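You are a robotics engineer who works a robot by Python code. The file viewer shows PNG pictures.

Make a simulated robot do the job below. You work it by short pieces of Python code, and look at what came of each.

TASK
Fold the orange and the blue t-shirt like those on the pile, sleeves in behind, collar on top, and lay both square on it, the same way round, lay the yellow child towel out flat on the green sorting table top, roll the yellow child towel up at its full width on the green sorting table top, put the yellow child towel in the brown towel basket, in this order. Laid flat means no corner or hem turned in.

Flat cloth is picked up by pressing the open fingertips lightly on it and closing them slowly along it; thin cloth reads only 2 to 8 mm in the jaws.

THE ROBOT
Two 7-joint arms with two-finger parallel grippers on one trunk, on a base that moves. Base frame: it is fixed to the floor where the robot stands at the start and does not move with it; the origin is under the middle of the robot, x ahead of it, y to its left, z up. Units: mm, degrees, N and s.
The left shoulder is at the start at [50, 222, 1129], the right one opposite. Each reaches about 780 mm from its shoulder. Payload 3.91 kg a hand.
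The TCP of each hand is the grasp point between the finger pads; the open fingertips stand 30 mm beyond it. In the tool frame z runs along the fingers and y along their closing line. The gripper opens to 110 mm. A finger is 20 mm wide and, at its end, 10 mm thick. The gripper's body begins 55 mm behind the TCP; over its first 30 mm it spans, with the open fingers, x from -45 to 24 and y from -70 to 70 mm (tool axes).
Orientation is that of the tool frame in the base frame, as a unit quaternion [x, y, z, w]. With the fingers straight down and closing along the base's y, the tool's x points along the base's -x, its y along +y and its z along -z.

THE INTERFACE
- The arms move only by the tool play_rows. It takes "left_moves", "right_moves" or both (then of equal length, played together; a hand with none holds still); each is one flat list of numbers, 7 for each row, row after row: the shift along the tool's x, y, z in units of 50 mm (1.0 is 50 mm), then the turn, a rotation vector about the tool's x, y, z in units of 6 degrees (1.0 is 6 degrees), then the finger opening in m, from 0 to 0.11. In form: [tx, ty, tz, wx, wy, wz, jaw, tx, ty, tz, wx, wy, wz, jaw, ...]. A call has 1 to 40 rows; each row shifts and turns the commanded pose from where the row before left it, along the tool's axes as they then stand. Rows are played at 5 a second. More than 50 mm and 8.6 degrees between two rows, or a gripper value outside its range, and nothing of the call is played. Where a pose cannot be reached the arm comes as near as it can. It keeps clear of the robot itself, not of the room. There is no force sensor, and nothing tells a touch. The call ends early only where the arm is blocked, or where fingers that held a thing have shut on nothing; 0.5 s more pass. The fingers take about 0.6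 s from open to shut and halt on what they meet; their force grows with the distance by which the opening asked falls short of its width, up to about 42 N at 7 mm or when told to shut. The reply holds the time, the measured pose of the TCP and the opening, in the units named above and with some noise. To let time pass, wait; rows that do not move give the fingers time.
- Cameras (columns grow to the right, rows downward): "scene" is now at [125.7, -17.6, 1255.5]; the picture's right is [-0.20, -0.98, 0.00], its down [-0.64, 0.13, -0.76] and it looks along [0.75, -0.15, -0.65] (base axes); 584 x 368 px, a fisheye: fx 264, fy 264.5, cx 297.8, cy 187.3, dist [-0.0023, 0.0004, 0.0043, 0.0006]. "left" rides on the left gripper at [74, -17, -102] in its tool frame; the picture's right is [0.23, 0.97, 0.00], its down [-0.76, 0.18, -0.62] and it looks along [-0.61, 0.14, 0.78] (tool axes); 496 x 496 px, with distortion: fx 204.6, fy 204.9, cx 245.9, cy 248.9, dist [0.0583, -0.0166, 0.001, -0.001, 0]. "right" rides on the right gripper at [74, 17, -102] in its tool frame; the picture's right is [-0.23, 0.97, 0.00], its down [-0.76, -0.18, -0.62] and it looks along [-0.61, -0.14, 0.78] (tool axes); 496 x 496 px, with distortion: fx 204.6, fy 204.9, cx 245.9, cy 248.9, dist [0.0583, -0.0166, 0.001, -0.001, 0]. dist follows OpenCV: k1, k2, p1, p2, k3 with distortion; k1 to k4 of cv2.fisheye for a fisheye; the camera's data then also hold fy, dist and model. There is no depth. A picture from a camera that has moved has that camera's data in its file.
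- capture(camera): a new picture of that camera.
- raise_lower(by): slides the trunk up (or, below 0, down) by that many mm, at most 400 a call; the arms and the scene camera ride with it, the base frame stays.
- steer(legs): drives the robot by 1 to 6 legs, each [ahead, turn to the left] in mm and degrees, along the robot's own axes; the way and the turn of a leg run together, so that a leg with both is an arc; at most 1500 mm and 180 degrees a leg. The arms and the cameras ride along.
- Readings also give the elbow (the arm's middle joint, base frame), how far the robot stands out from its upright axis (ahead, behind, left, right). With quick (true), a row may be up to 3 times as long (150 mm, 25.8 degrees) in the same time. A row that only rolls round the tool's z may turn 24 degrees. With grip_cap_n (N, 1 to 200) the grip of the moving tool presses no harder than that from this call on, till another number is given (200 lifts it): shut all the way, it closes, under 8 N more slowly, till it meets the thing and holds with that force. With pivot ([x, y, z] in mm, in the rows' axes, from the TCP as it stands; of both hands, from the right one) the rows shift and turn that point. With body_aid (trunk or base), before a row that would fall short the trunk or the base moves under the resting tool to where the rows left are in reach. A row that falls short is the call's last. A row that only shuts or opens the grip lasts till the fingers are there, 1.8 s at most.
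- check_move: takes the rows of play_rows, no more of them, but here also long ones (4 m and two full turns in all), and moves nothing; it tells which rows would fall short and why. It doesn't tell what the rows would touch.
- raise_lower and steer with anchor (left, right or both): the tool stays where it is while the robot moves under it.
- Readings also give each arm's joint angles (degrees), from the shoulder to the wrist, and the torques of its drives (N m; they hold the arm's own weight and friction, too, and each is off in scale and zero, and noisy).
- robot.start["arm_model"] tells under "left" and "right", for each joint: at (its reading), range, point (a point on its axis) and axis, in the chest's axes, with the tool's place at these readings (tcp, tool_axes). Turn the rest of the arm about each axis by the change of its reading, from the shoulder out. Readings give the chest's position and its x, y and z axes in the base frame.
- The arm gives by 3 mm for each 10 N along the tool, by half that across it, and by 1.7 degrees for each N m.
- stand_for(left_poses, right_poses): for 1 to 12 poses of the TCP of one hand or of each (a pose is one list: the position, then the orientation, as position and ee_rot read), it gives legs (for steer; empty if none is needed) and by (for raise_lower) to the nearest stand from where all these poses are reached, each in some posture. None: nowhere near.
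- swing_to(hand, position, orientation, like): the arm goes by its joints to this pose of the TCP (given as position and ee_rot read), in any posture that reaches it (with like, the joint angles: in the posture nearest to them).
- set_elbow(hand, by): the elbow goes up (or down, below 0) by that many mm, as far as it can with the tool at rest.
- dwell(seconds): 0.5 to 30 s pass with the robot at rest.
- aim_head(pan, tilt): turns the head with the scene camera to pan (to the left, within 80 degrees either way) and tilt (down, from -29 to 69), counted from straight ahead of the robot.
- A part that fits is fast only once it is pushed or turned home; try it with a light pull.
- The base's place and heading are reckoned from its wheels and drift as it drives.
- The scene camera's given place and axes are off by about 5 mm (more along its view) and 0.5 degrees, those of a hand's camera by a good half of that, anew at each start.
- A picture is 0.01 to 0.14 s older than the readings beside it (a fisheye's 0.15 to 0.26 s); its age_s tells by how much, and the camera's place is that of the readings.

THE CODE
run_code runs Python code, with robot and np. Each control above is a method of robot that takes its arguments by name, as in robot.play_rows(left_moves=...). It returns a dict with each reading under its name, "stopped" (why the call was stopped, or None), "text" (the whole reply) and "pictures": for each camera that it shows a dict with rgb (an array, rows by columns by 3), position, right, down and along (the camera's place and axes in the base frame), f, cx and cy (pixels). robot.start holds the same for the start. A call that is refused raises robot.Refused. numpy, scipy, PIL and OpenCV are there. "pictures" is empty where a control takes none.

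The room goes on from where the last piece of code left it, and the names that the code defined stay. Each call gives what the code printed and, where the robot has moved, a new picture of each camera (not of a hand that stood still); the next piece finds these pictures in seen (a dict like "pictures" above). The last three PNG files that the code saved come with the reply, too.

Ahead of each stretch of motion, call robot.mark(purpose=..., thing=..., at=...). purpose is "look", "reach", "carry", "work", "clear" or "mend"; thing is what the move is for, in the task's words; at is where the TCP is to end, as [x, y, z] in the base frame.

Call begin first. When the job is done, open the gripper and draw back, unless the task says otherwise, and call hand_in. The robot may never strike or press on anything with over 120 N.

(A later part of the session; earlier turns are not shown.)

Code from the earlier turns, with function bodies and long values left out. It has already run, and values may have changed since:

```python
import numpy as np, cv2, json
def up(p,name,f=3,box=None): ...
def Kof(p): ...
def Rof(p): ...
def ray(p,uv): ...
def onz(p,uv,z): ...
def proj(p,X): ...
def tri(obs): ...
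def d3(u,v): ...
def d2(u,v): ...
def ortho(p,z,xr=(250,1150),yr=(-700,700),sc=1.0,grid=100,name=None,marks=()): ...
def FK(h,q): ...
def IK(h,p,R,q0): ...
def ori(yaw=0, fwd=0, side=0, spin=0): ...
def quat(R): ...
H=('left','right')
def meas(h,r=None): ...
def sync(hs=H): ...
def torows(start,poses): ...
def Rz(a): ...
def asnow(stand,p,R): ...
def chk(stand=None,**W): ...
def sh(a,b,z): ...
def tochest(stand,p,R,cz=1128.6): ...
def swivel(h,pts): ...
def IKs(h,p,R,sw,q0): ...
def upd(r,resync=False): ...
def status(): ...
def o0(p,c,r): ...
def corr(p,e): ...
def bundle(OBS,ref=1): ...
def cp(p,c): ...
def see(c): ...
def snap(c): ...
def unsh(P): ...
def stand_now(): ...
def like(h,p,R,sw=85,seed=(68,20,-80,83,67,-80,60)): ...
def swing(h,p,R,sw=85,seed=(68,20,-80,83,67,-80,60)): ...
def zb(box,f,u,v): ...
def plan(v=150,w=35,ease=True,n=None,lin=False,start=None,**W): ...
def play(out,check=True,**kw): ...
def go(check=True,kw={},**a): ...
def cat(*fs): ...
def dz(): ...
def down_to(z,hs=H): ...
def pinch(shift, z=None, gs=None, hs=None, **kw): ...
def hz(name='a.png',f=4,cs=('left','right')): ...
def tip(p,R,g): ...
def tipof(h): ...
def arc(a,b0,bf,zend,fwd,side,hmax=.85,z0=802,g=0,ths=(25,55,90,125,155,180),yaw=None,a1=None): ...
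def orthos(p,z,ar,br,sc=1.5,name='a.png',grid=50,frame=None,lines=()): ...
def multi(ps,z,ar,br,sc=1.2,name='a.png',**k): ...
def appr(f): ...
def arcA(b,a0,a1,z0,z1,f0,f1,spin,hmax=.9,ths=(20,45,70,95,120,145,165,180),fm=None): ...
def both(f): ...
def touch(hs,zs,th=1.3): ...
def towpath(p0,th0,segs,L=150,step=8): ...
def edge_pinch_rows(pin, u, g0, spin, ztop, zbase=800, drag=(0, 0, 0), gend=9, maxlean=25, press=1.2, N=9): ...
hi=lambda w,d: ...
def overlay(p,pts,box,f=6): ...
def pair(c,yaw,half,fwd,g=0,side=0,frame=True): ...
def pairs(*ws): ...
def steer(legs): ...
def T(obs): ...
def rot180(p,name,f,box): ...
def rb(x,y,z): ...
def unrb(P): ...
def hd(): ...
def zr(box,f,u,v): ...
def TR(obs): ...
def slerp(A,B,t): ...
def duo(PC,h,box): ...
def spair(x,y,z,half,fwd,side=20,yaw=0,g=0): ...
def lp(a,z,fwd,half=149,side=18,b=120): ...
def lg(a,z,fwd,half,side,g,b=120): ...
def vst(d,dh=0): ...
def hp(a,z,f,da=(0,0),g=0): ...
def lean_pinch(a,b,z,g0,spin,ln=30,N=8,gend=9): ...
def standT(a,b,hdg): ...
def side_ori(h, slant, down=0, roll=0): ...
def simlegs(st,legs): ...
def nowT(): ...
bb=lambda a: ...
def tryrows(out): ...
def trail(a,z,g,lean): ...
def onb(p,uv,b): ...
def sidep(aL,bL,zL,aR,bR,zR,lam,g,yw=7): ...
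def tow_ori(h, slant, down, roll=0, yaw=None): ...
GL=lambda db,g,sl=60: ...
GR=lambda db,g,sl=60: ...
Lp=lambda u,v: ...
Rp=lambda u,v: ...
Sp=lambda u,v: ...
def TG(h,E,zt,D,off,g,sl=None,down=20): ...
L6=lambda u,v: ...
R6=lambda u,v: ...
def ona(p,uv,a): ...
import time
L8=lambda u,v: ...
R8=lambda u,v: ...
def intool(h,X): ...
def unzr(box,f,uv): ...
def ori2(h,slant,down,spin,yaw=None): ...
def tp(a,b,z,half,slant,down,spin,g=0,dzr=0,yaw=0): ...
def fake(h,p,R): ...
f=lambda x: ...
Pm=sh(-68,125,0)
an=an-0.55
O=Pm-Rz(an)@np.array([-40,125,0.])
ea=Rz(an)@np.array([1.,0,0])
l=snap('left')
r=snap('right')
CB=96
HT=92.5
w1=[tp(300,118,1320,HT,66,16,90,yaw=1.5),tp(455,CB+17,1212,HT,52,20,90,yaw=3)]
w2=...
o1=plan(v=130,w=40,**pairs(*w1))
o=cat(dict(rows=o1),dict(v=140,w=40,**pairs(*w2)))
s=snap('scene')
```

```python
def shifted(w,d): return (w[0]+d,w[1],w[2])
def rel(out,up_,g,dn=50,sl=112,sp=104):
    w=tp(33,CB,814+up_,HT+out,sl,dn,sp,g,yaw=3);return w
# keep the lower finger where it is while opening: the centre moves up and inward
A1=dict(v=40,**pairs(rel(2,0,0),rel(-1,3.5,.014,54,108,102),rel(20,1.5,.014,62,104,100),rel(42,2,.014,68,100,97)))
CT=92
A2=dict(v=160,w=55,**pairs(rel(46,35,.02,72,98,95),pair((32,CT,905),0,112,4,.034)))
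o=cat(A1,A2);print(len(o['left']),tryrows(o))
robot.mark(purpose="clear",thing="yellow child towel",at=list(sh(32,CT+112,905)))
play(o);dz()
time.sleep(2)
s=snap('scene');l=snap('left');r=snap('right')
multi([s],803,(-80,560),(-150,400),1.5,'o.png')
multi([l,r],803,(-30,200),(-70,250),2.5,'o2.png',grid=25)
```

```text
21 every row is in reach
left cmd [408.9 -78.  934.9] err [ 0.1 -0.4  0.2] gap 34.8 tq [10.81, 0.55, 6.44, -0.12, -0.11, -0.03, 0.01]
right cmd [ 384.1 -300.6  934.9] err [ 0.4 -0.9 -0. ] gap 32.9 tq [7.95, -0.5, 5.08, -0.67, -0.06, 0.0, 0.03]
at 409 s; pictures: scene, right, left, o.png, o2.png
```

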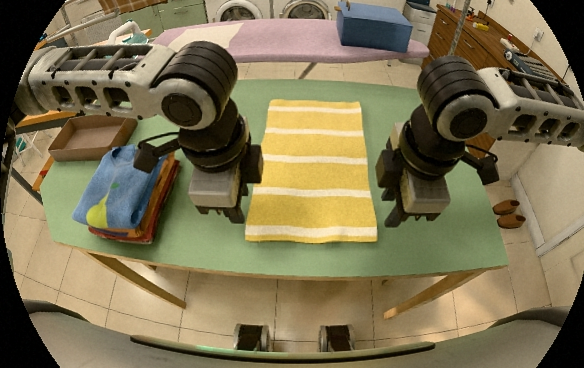

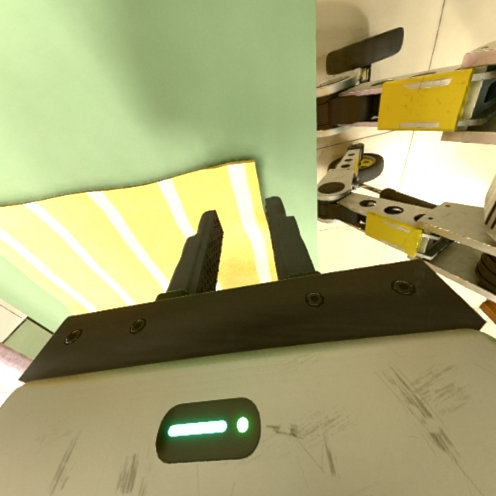

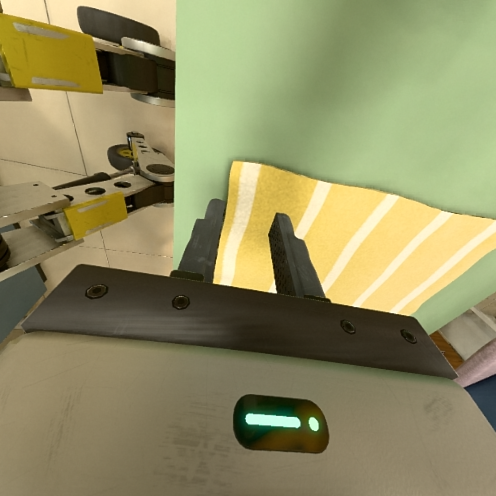

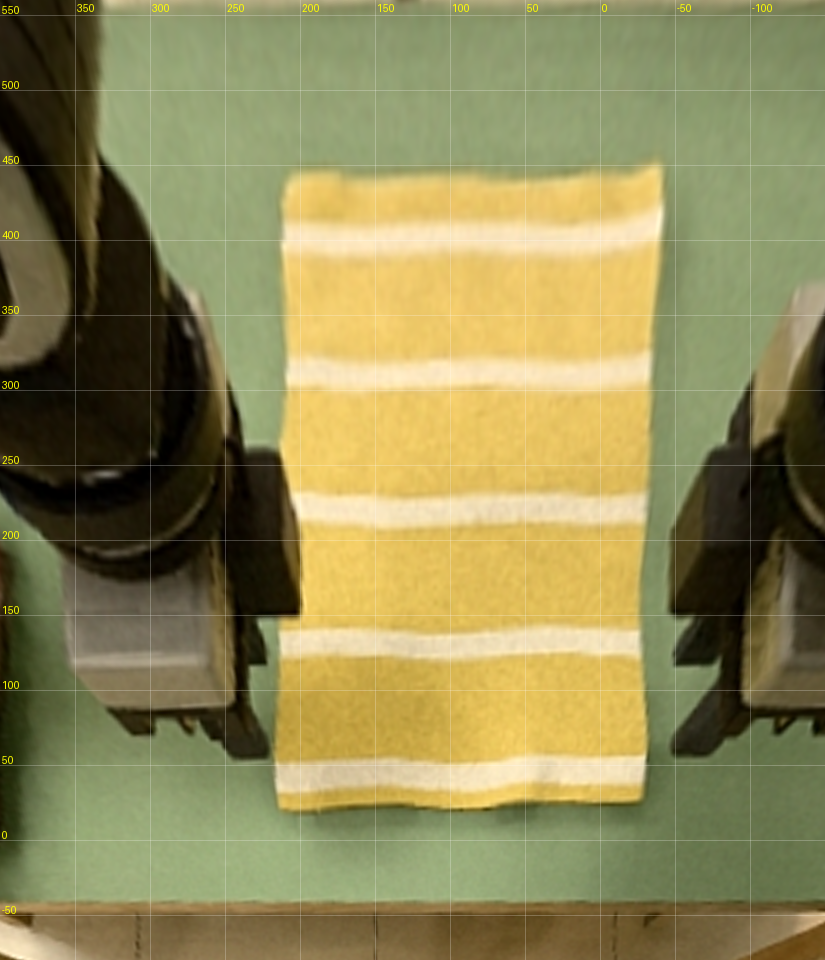

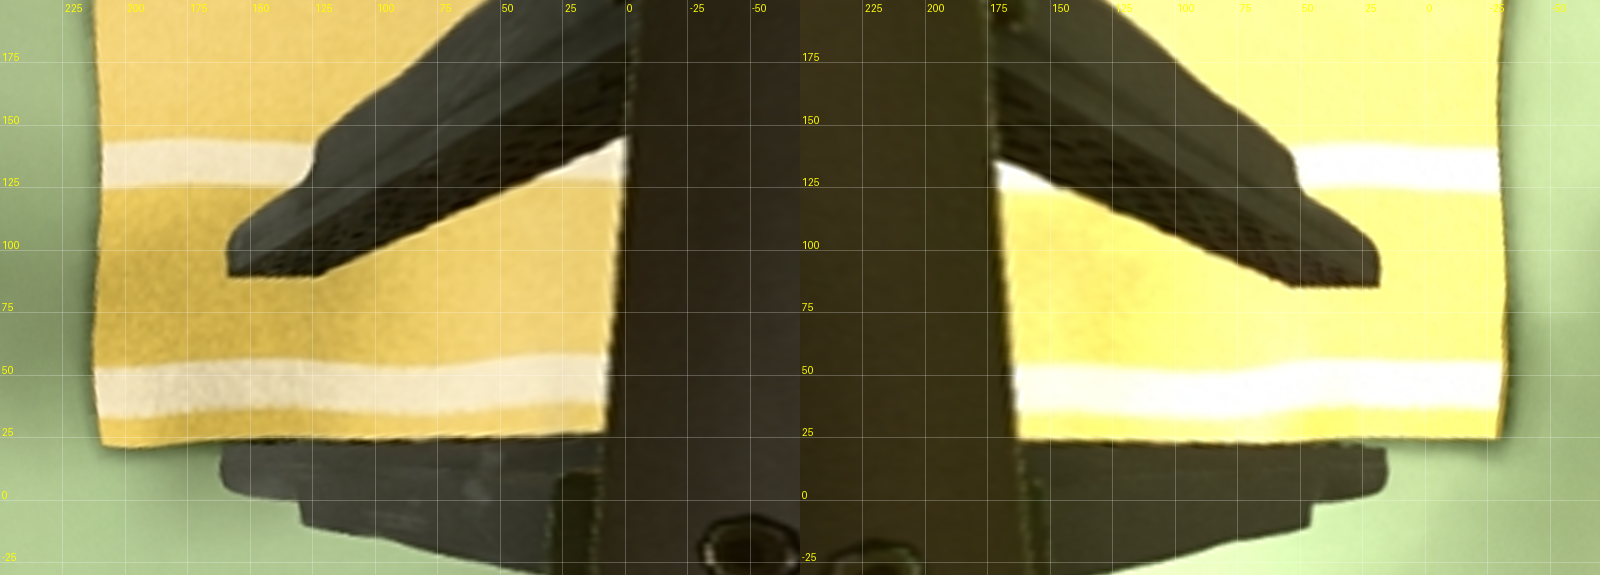

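```python
up(s,'s.png',5,(235,85,395,255))
upd(robot.dwell(seconds=1.5))
HR=76
robot.mark(purpose="reach",thing="yellow child towel",at=list(sh(31,CT+HR,801)))
go(v=110,**pairs(pair((31,CT,835),0,HR+3,5,.040),pair((31,CT,805),0,HR,5,.040)))
touch(H,[802.5,801.3,800.3,799.3],th=1.2);dz()
hz('h.png',3)
```

```text
802.5 {'left': np.float64(0.7), 'right': np.float64(0.0)}
801.3 {'left': np.float64(1.2), 'right': np.float64(0.8)}
800.3 {'right': np.float64(1.8)}
left cmd [ 403.4 -113.6  831.2] err [-0.3  0.   1.2] gap 40.6 tq [10.04, 0.02, 5.79, 1.11, -0.09, 0.05, 0.02]
right cmd [ 386.6 -264.7  830.2] err [ 0.1 -0.8  1.8] gap 39.8 tq [7.31, -0.36, 3.88, 0.64, -0.17, 0.21, -0.01]
at 413 s; pictures: scene, right, left, s.png, h.png
```

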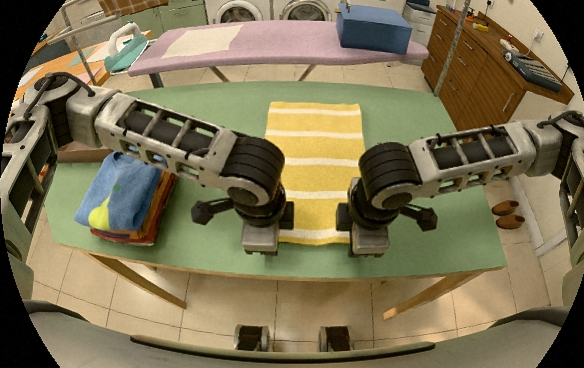

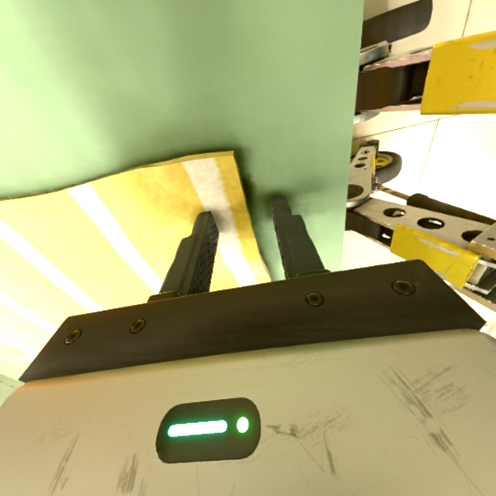

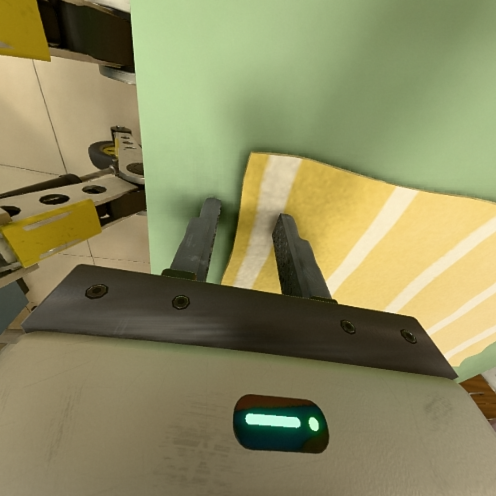

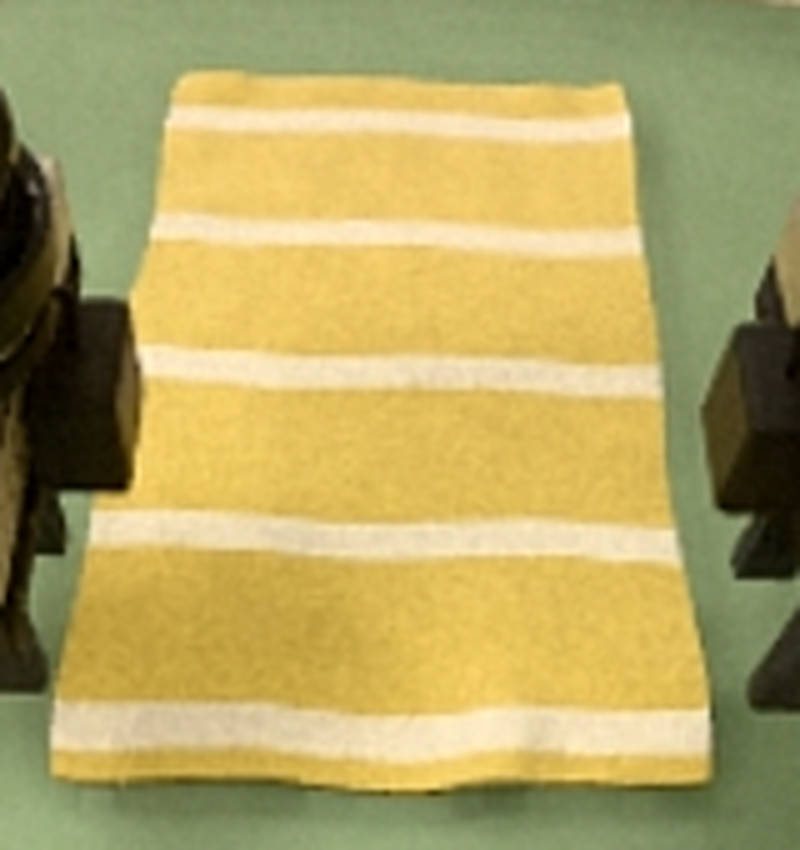

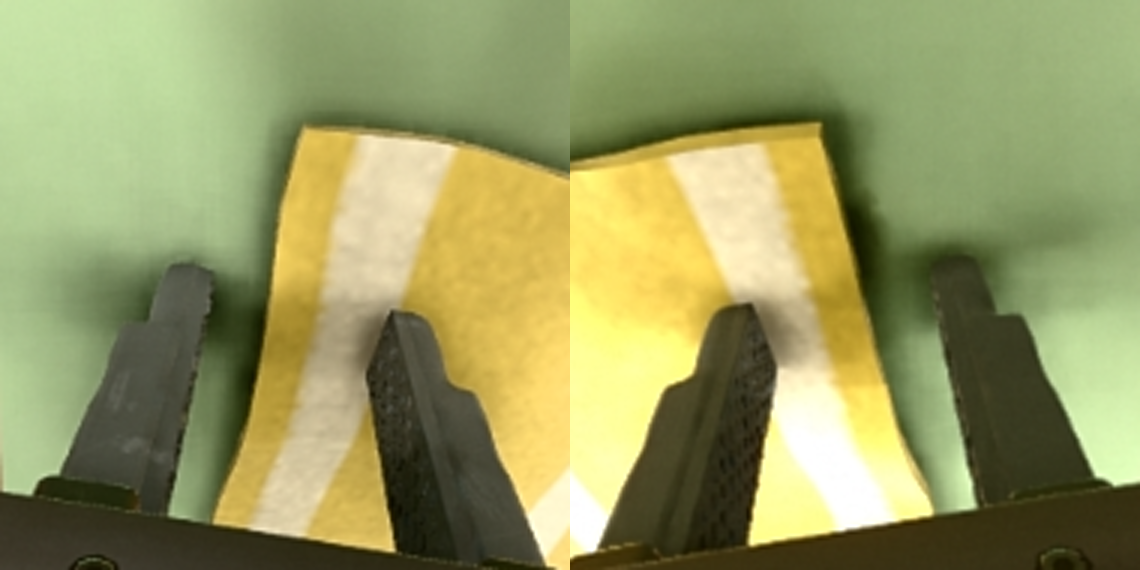

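```python
pinch({h:ea*1.05 for h in H});dz()
hz('h.png',3);s=snap('scene');up(s,'s.png',5,(235,170,395,260))
```

```text
left cmd [ 422.2 -115.7  831.2] err [-1.9 -1.4  1.7] gap 5.8 tq [10.61, 1.36, 4.85, -0.48, -0.32, -0.68, 0.01]
right cmd [ 405.4 -266.8  830.2] err [-2.2  0.9  2.3] gap 2.6 tq [9.0, 1.31, 3.49, -1.42, -0.79, -0.81, 0.0]
at 415 s; pictures: scene, right, left, h.png, s.png
```

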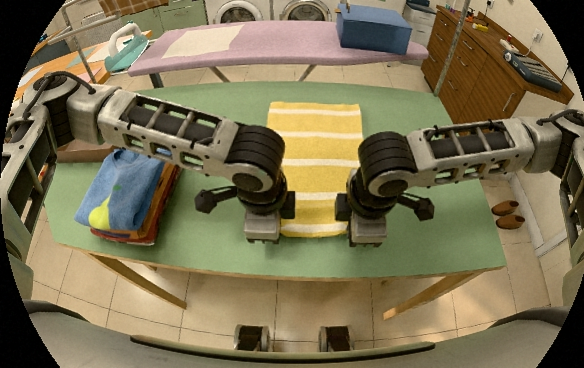

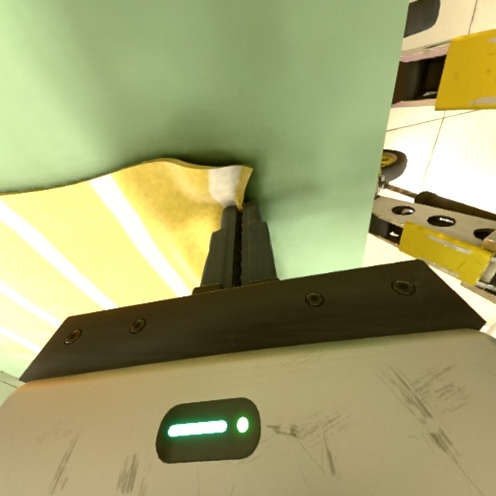

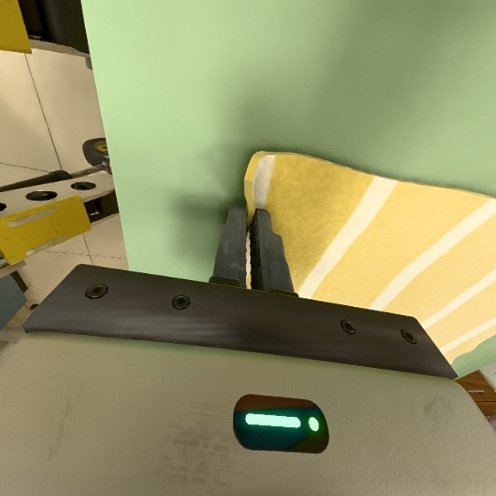

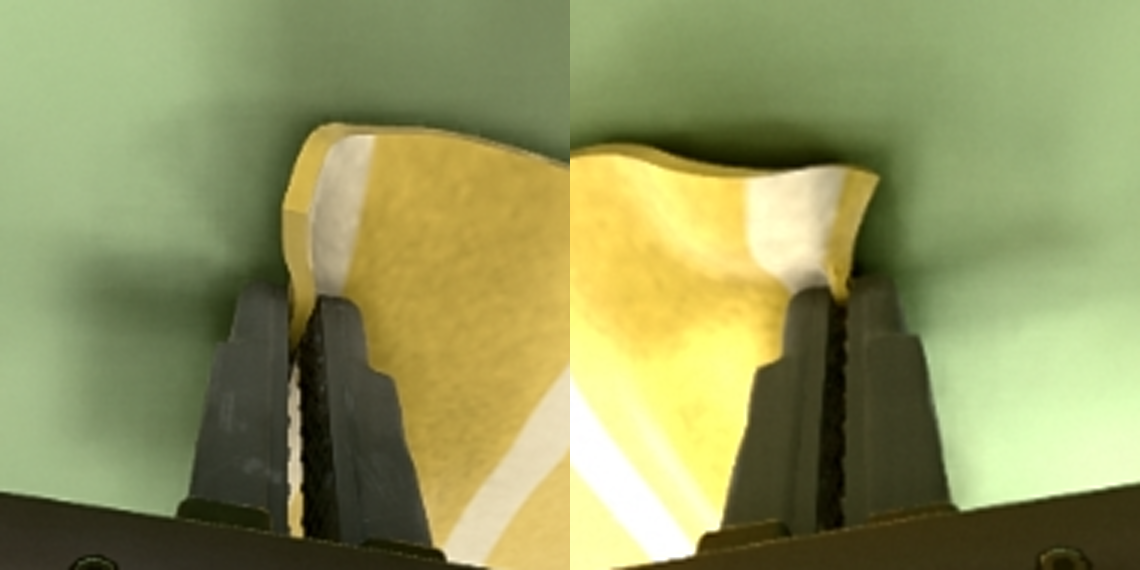

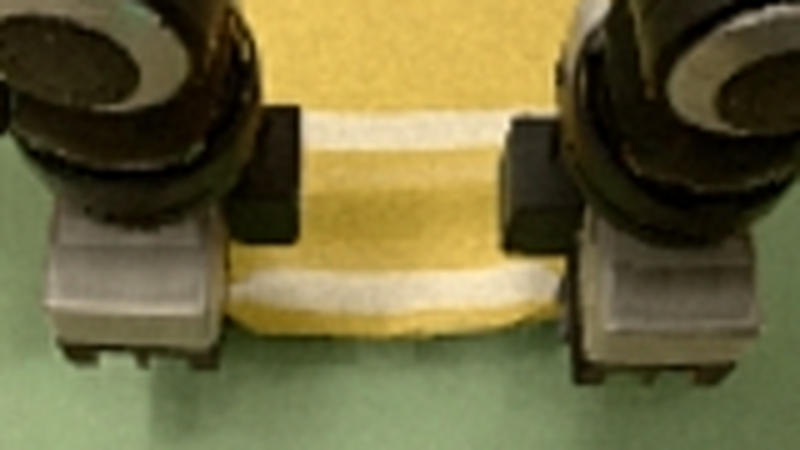

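```python
robot.mark(purpose="work",thing="yellow child towel",at=list(sh(98,CT+HR,818)))
HR=75
go(v=55,w=35,**pairs(pair((49,CT,815),0,HR,0),pair((56,CT,836),0,HR,-18),pair((76,CT,840),0,HR,-42),pair((96,CT,824),0,HR,-60)));dz()
hz('h.png',3);s=snap('scene');up(s,'s.png',5,(225,150,405,260))
```

```text
Traceback (most recent call last):
  File "code147", line 3, in <module>
    go(v=55,w=35,**pairs(pair((49,CT,815),0,HR,0),pair((56,CT,836),0,HR,-18),pair((76,CT,840),0,HR,-42),pair((96,CT,824),0,HR,-60)));dz()
    ~~^^^^^^^^^^^^^^^^^^^^^^^^^^^^^^^^^^^^^^^^^^^^^^^^^^^^^^^^^^^^^^^^^^^^^^^^^^^^^^^^^^^^^^^^^^^^^^^^^^^^^^^^^^^^^^^^^^^^^^^^^^^^^^
  File "code14", line 40, in go
    def go(check=True,kw={},**a): return play(plan(**a),check,**kw)
                                         ~~~~^^^^^^^^^^^^^^^^^^^^^^
  File "code14", line 34, in play
    if 'every row is in reach' not in t: raise RuntimeError('NOT PLAYED: '+t)
                                         ^^^^^^^^^^^^^^^^^^^^^^^^^^^^^^^^^^^^
RuntimeError: NOT PLAYED: left hand would fall short: row 12 (row 12: joint 6 at its end (1 is at the shoulder); short by 4.0 mm and 2.0 degrees; the last pose is in reach with the trunk moved by -50.0 mm; with body_aid the robot looks for a place from which the rows are in reach)
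at 415 s; pictures: scene
```

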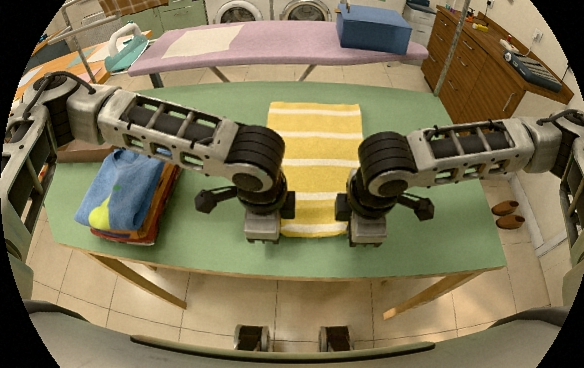

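```python
def ok(ws):
    t=tryrows(plan(v=150,w=42,**pairs(*ws)));return 'ok' if 'every row' in t else t[:95].replace('would fall short','')
for a in (20,50,80,96):
    print(a,[(f,ok([pair((a,CT,835),0,HR,f/2),pair((a,CT,818),0,HR,f)])) for f in (-55,-62,-70)])
for a in (20,50,80):
    print(a,[(f,ok([pair((a,CT,835),0,HR,f/2),pair((a,CT,812),0,HR,f)])) for f in (40,55)])
```

```text
20 [(-55, 'ok'), (-62, 'ok'), (-70, 'ok')]
50 [(-55, 'ok'), (-62, 'ok'), (-70, 'ok')]
80 [(-55, 'ok'), (-62, 'ok'), (-70, 'left hand : row 10, 11 (row 10: joint 6 at its end (1 is at the shoulder); shor')]
96 [(-55, 'ok'), (-62, 'left hand : row 10 (row 10: joint 6 at its end (1 is at the shoulder); short by'), (-70, 'left hand : row 9, 10, 11 (row 9: joint 6 at its end (1 is at the shoulder); sh')]
20 [(40, 'right hand : row 4, 5 (row 4: joint 4 at its end (1 is at the shoulder); short '), (55, "left hand : row 7, 8 (row 7: the arm would meet the robot's body; short by 6.0 ")]
50 [(40, 'ok'), (55, 'ok')]
80 [(40, 'ok'), (55, 'ok')]
at 415 s; pictures: scene
```

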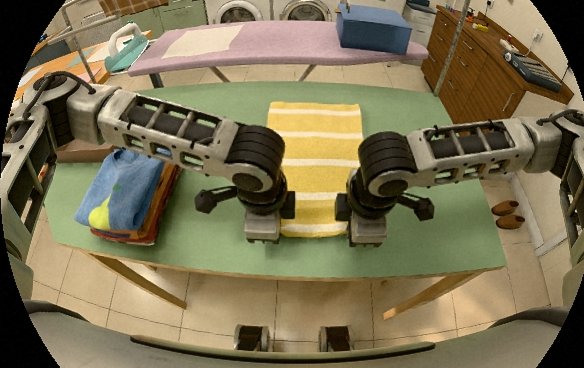

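```python
robot.mark(purpose="work",thing="yellow child towel",at=list(sh(94,CT+HR,822)))
go(v=55,w=35,**pairs(pair((49,CT,815),0,HR,0),pair((55,CT,836),0,HR,-17),pair((74,CT,840),0,HR,-38),pair((93,CT,823),0,HR,-52)));dz()
hz('h.png',3);s=snap('scene');up(s,'s.png',5,(225,150,405,260))
```

```text
left cmd [ 491.  -124.4  841.5] err [-0.3 -0.5  0. ] gap 2.9 tq [14.68, 0.12, 4.23, 0.31, 0.14, -0.87, 0.1]
right cmd [ 474.4 -273.4  841.5] err [-0.   0.   0.2] gap 2.6 tq [13.64, 0.89, 3.99, 0.43, 0.22, -0.77, 0.04]
at 418 s; pictures: scene, right, left, h.png, s.png
```

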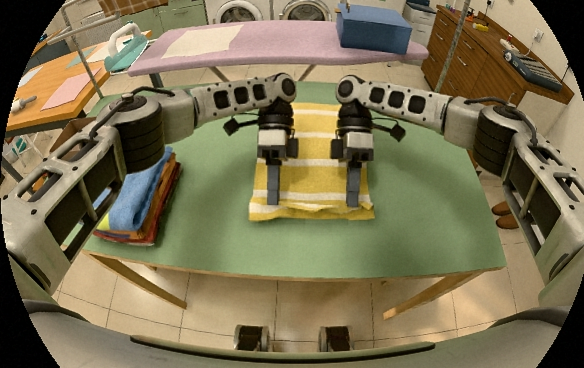

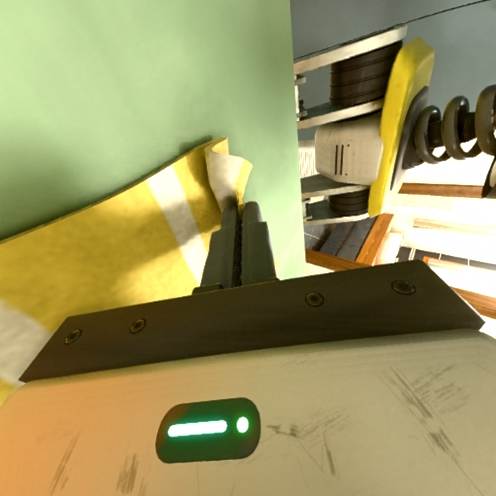

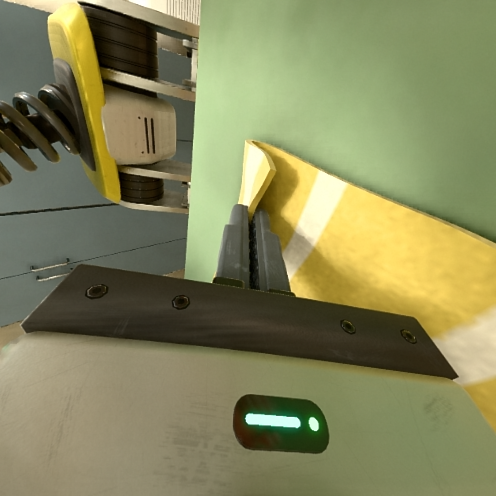

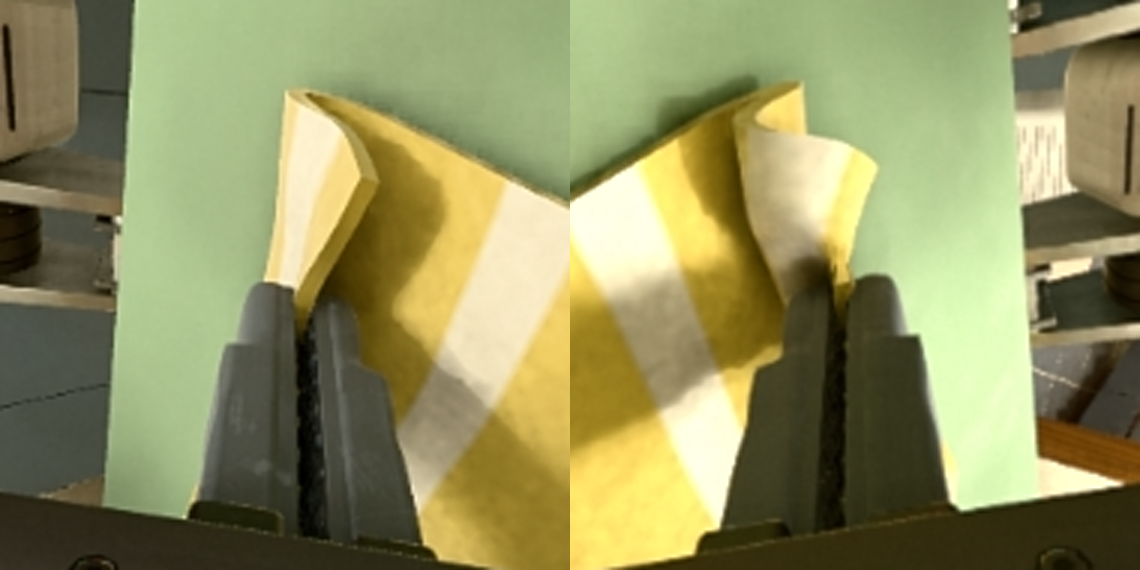

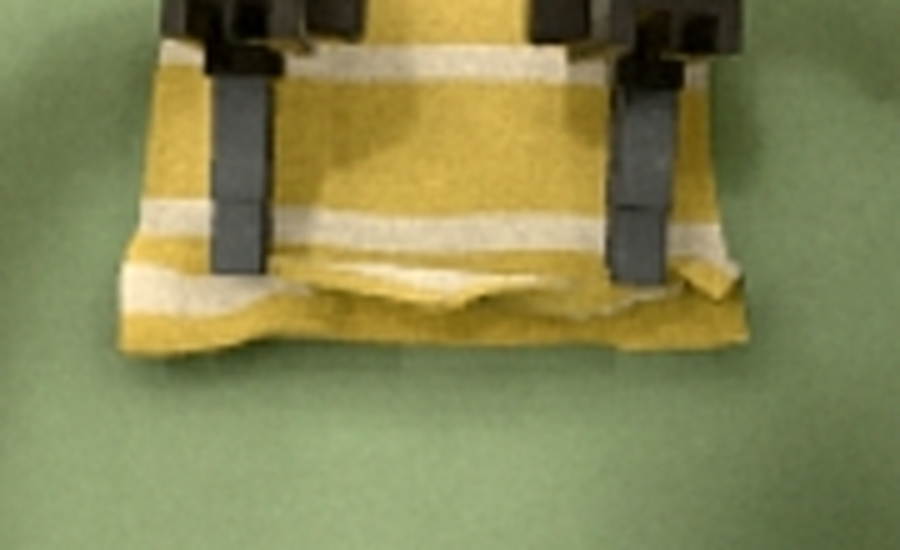

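```python
l=snap('left');r=snap('right')
multi([s],808,(20,200),(-60,240),4,'o.png',grid=20)
multi([l,r],806,(20,200),(-60,240),2.5,'o2.png',grid=20)
```

```text
at 418 s; pictures: o.png, o2.png
```

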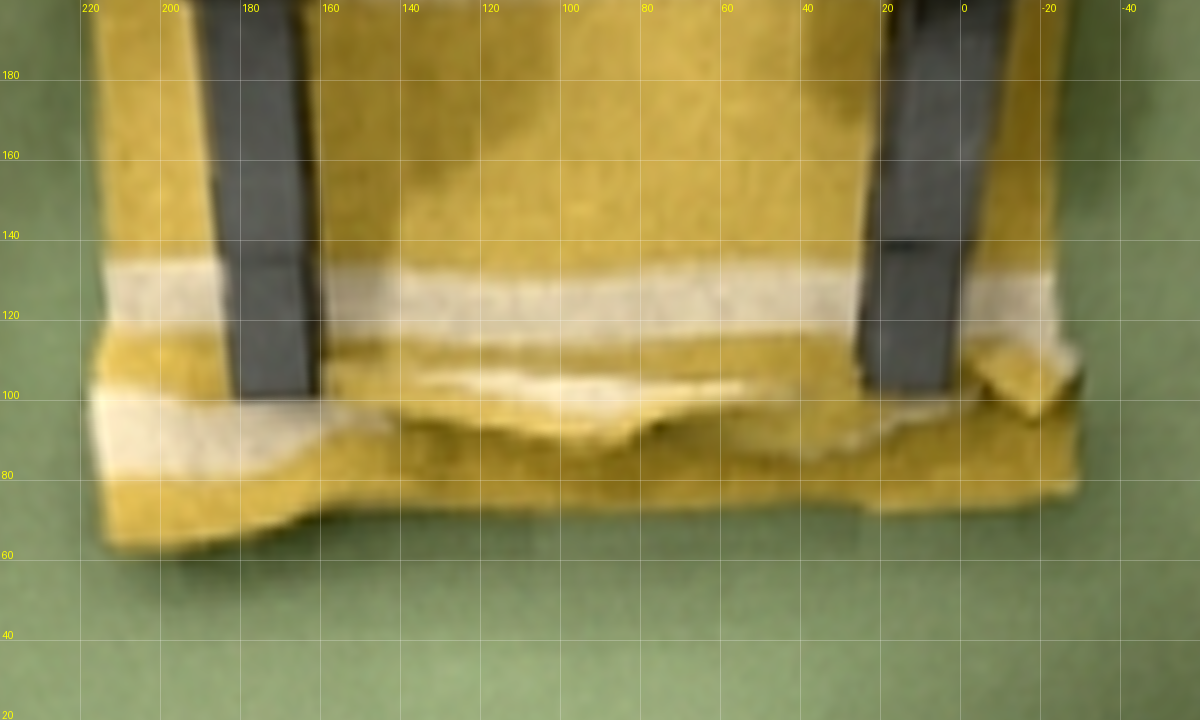

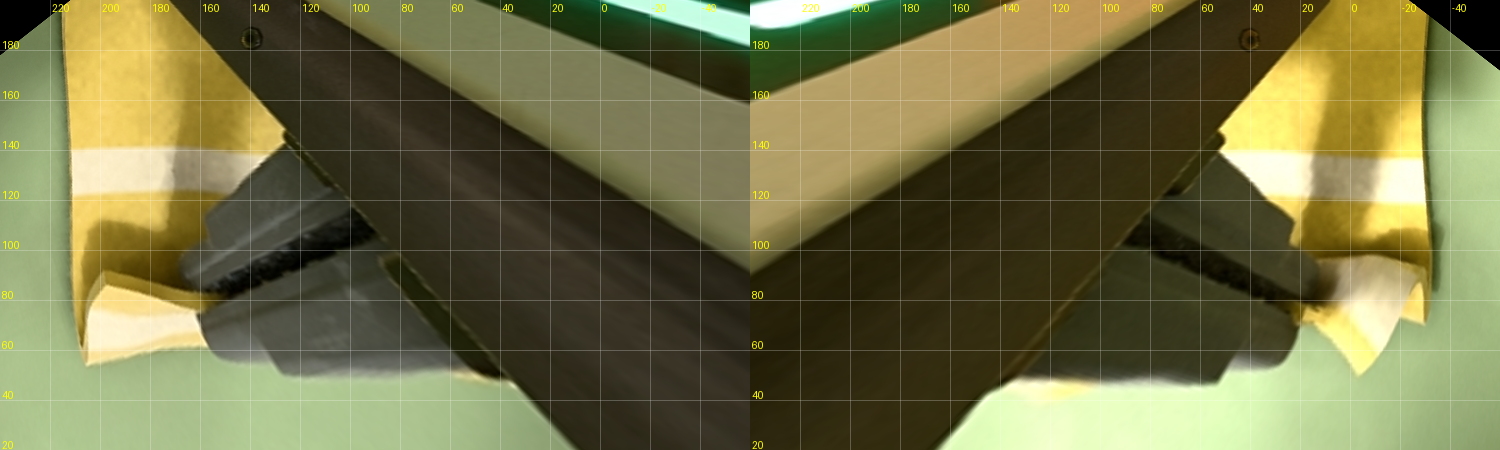

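```python
def two(aL,aR,z,lean,g=0,half=None,zR=None,c=None):
    half=half or HR;c=CT if c is None else c
    return tip(sh(aL,c+half,z),ori(an,lean,0,-90),g),tip(sh(aR,c-half,z if zR is None else zR),ori(an,lean,0,90),g)
go(v=35,w=35,**pairs(two(99,109,820,-51)));dz()
hz('h.png',3);s=snap('scene');multi([s],808,(20,200),(-60,240),4,'o.png',grid=20)
```

```text
left cmd [ 496.6 -125.   838.9] err [ 0.4 -0.4  0.2] gap 2.9 tq [14.01, -0.58, 3.96, 0.01, 0.16, -1.0, 0.01]
right cmd [ 490.  -275.2  838.9] err [-0.2 -0.3 -0.4] gap 2.6 tq [13.31, -0.35, 3.92, 0.01, 0.14, -0.92, 0.03]
at 419 s; pictures: scene, right, left, h.png, o.png
```

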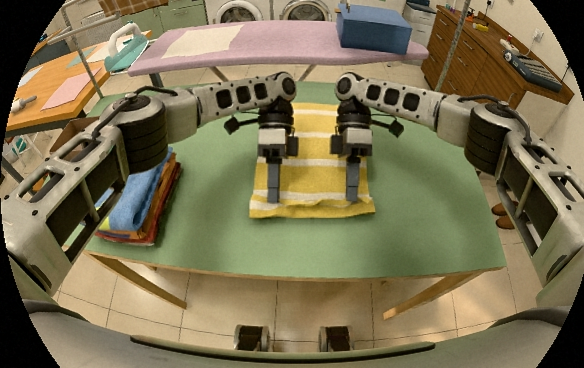

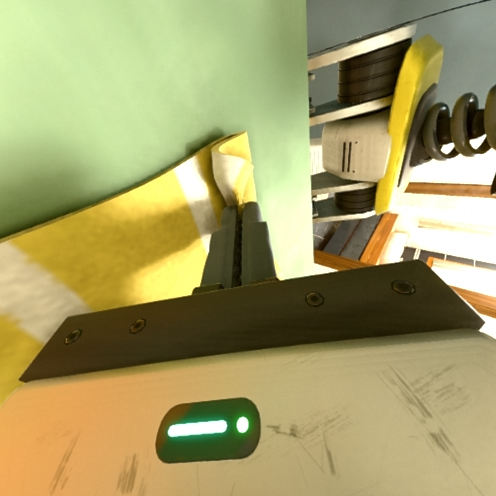

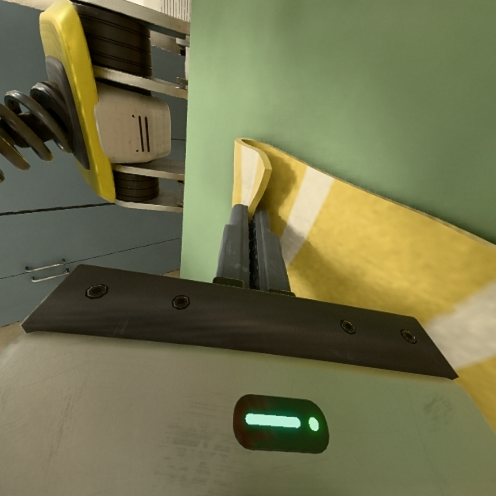

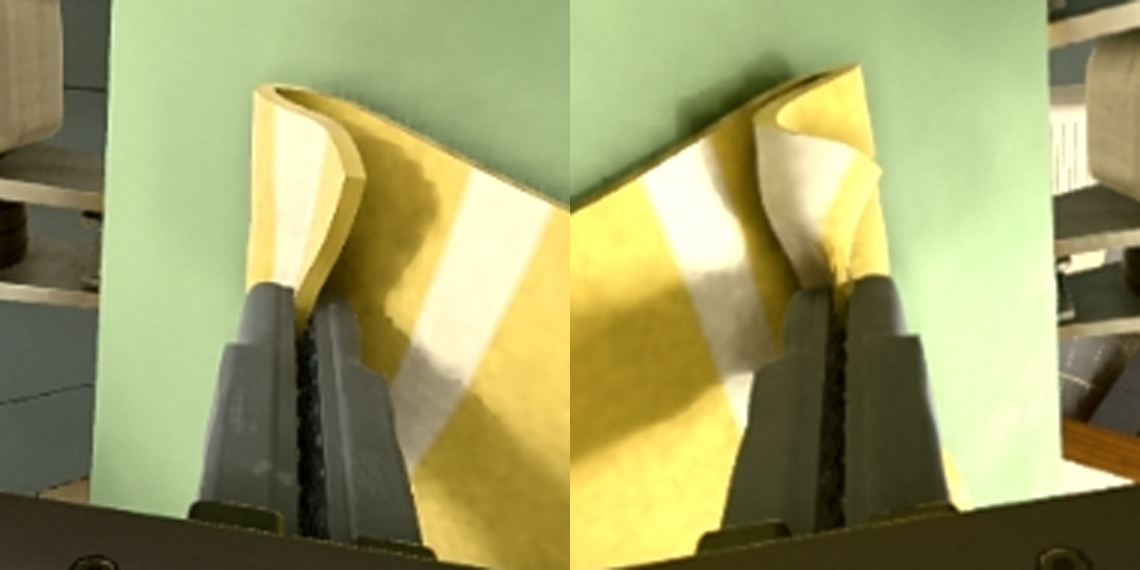

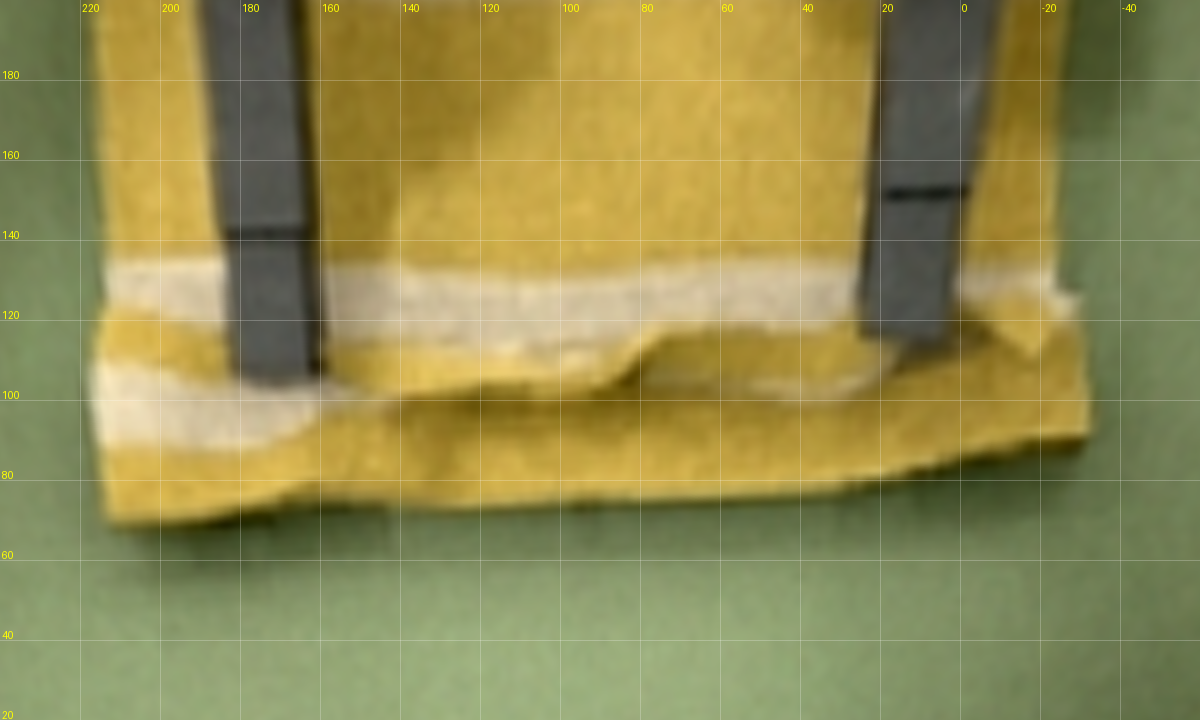

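```python
def upf(aL,aR,z,g,lean,half=None,zR=None):
    # pose by the inner tip edge of the near finger
    L=np.radians(lean);da=g/2*np.cos(L);dzz=g/2*np.sin(L)
    return two(aL+da,aR+da,z+dzz,lean,g/1000,half,None if zR is None else zR+dzz)
ws=[upf(98,107,821,14,-40),upf(104,112,815,18,-24),upf(116,122,812,20,-14),upf(128,132,813,22,-10),upf(124,128,832,34,0),upf(85,88,852,56,12)]
go(v=60,w=40,**pairs(*ws));dz()
hz('h.png',3);s=snap('scene');multi([s],808,(20,200),(-60,240),4,'o.png',grid=20)
```

```text
left cmd [ 480.6 -123.2  887.2] err [ 0.4 -0.5 -0.3] gap 56.4 tq [11.33, 0.82, 6.89, 0.07, -0.16, -0.04, -0.05]
right cmd [ 467.  -272.6  887.2] err [-0.2 -0.4  0. ] gap 56.2 tq [10.46, 0.01, 5.9, 0.11, -0.11, -0.11, -0.03]
at 422 s; pictures: scene, right, left, h.png, o.png
```

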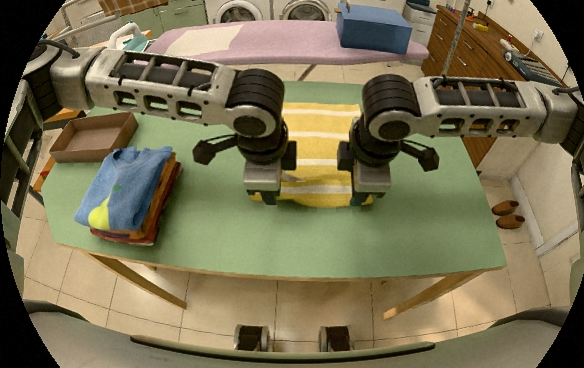

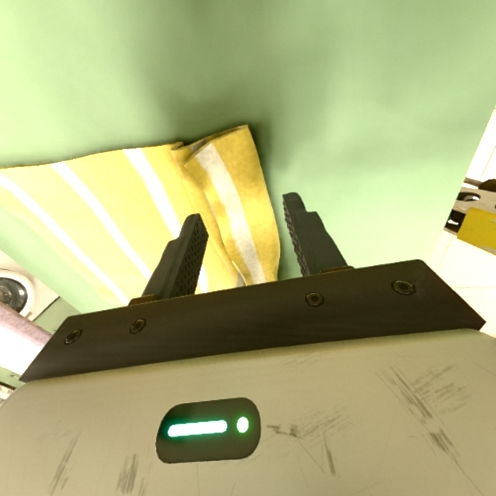

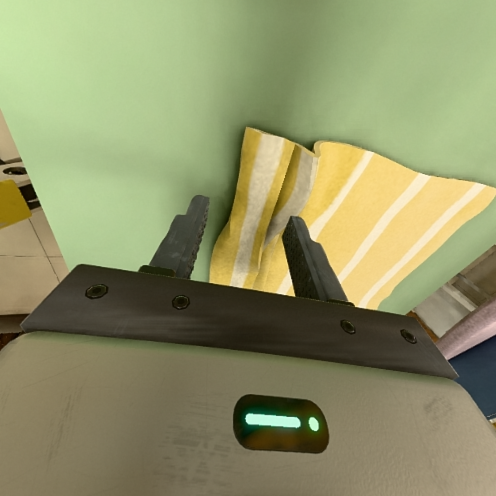

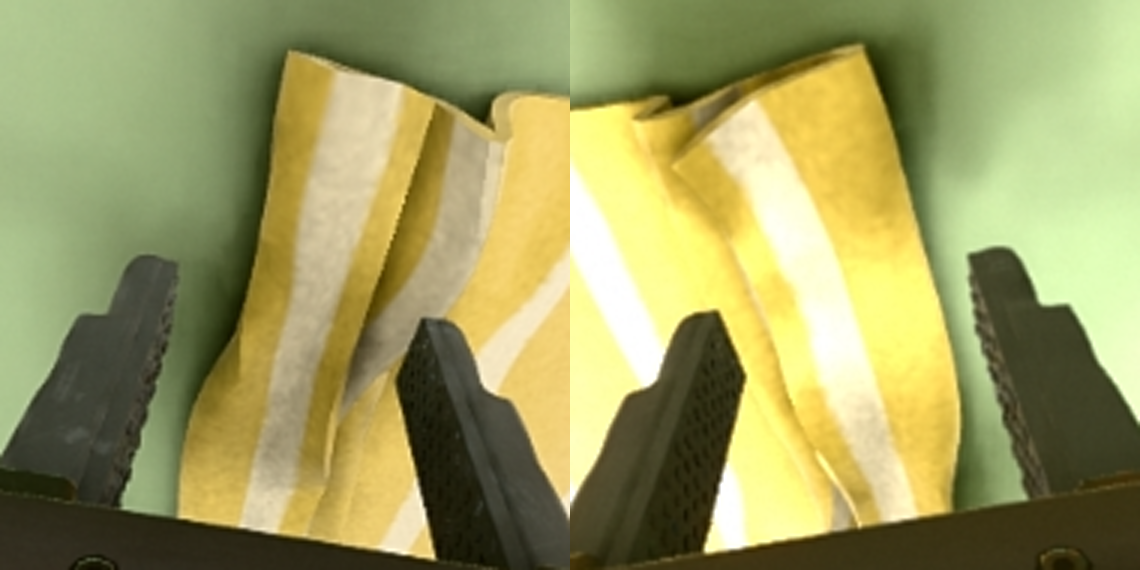

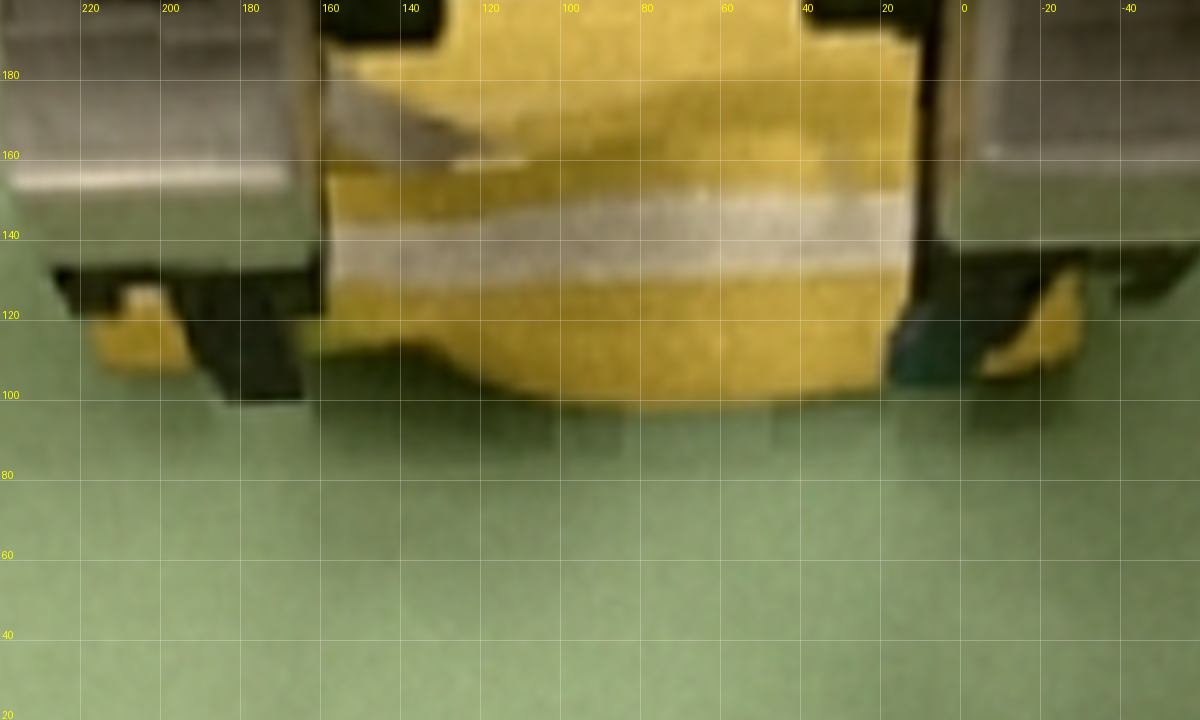

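```python
l=snap('left');r=snap('right')
multi([l,r],808,(60,300),(-60,240),2.5,'o2.png',grid=20)
up(l,'l.png',5,(200,100,400,300));up(r,'r.png',5,(96,100,296,300))
```

```text
at 422 s; pictures: o2.png, l.png, r.png
```

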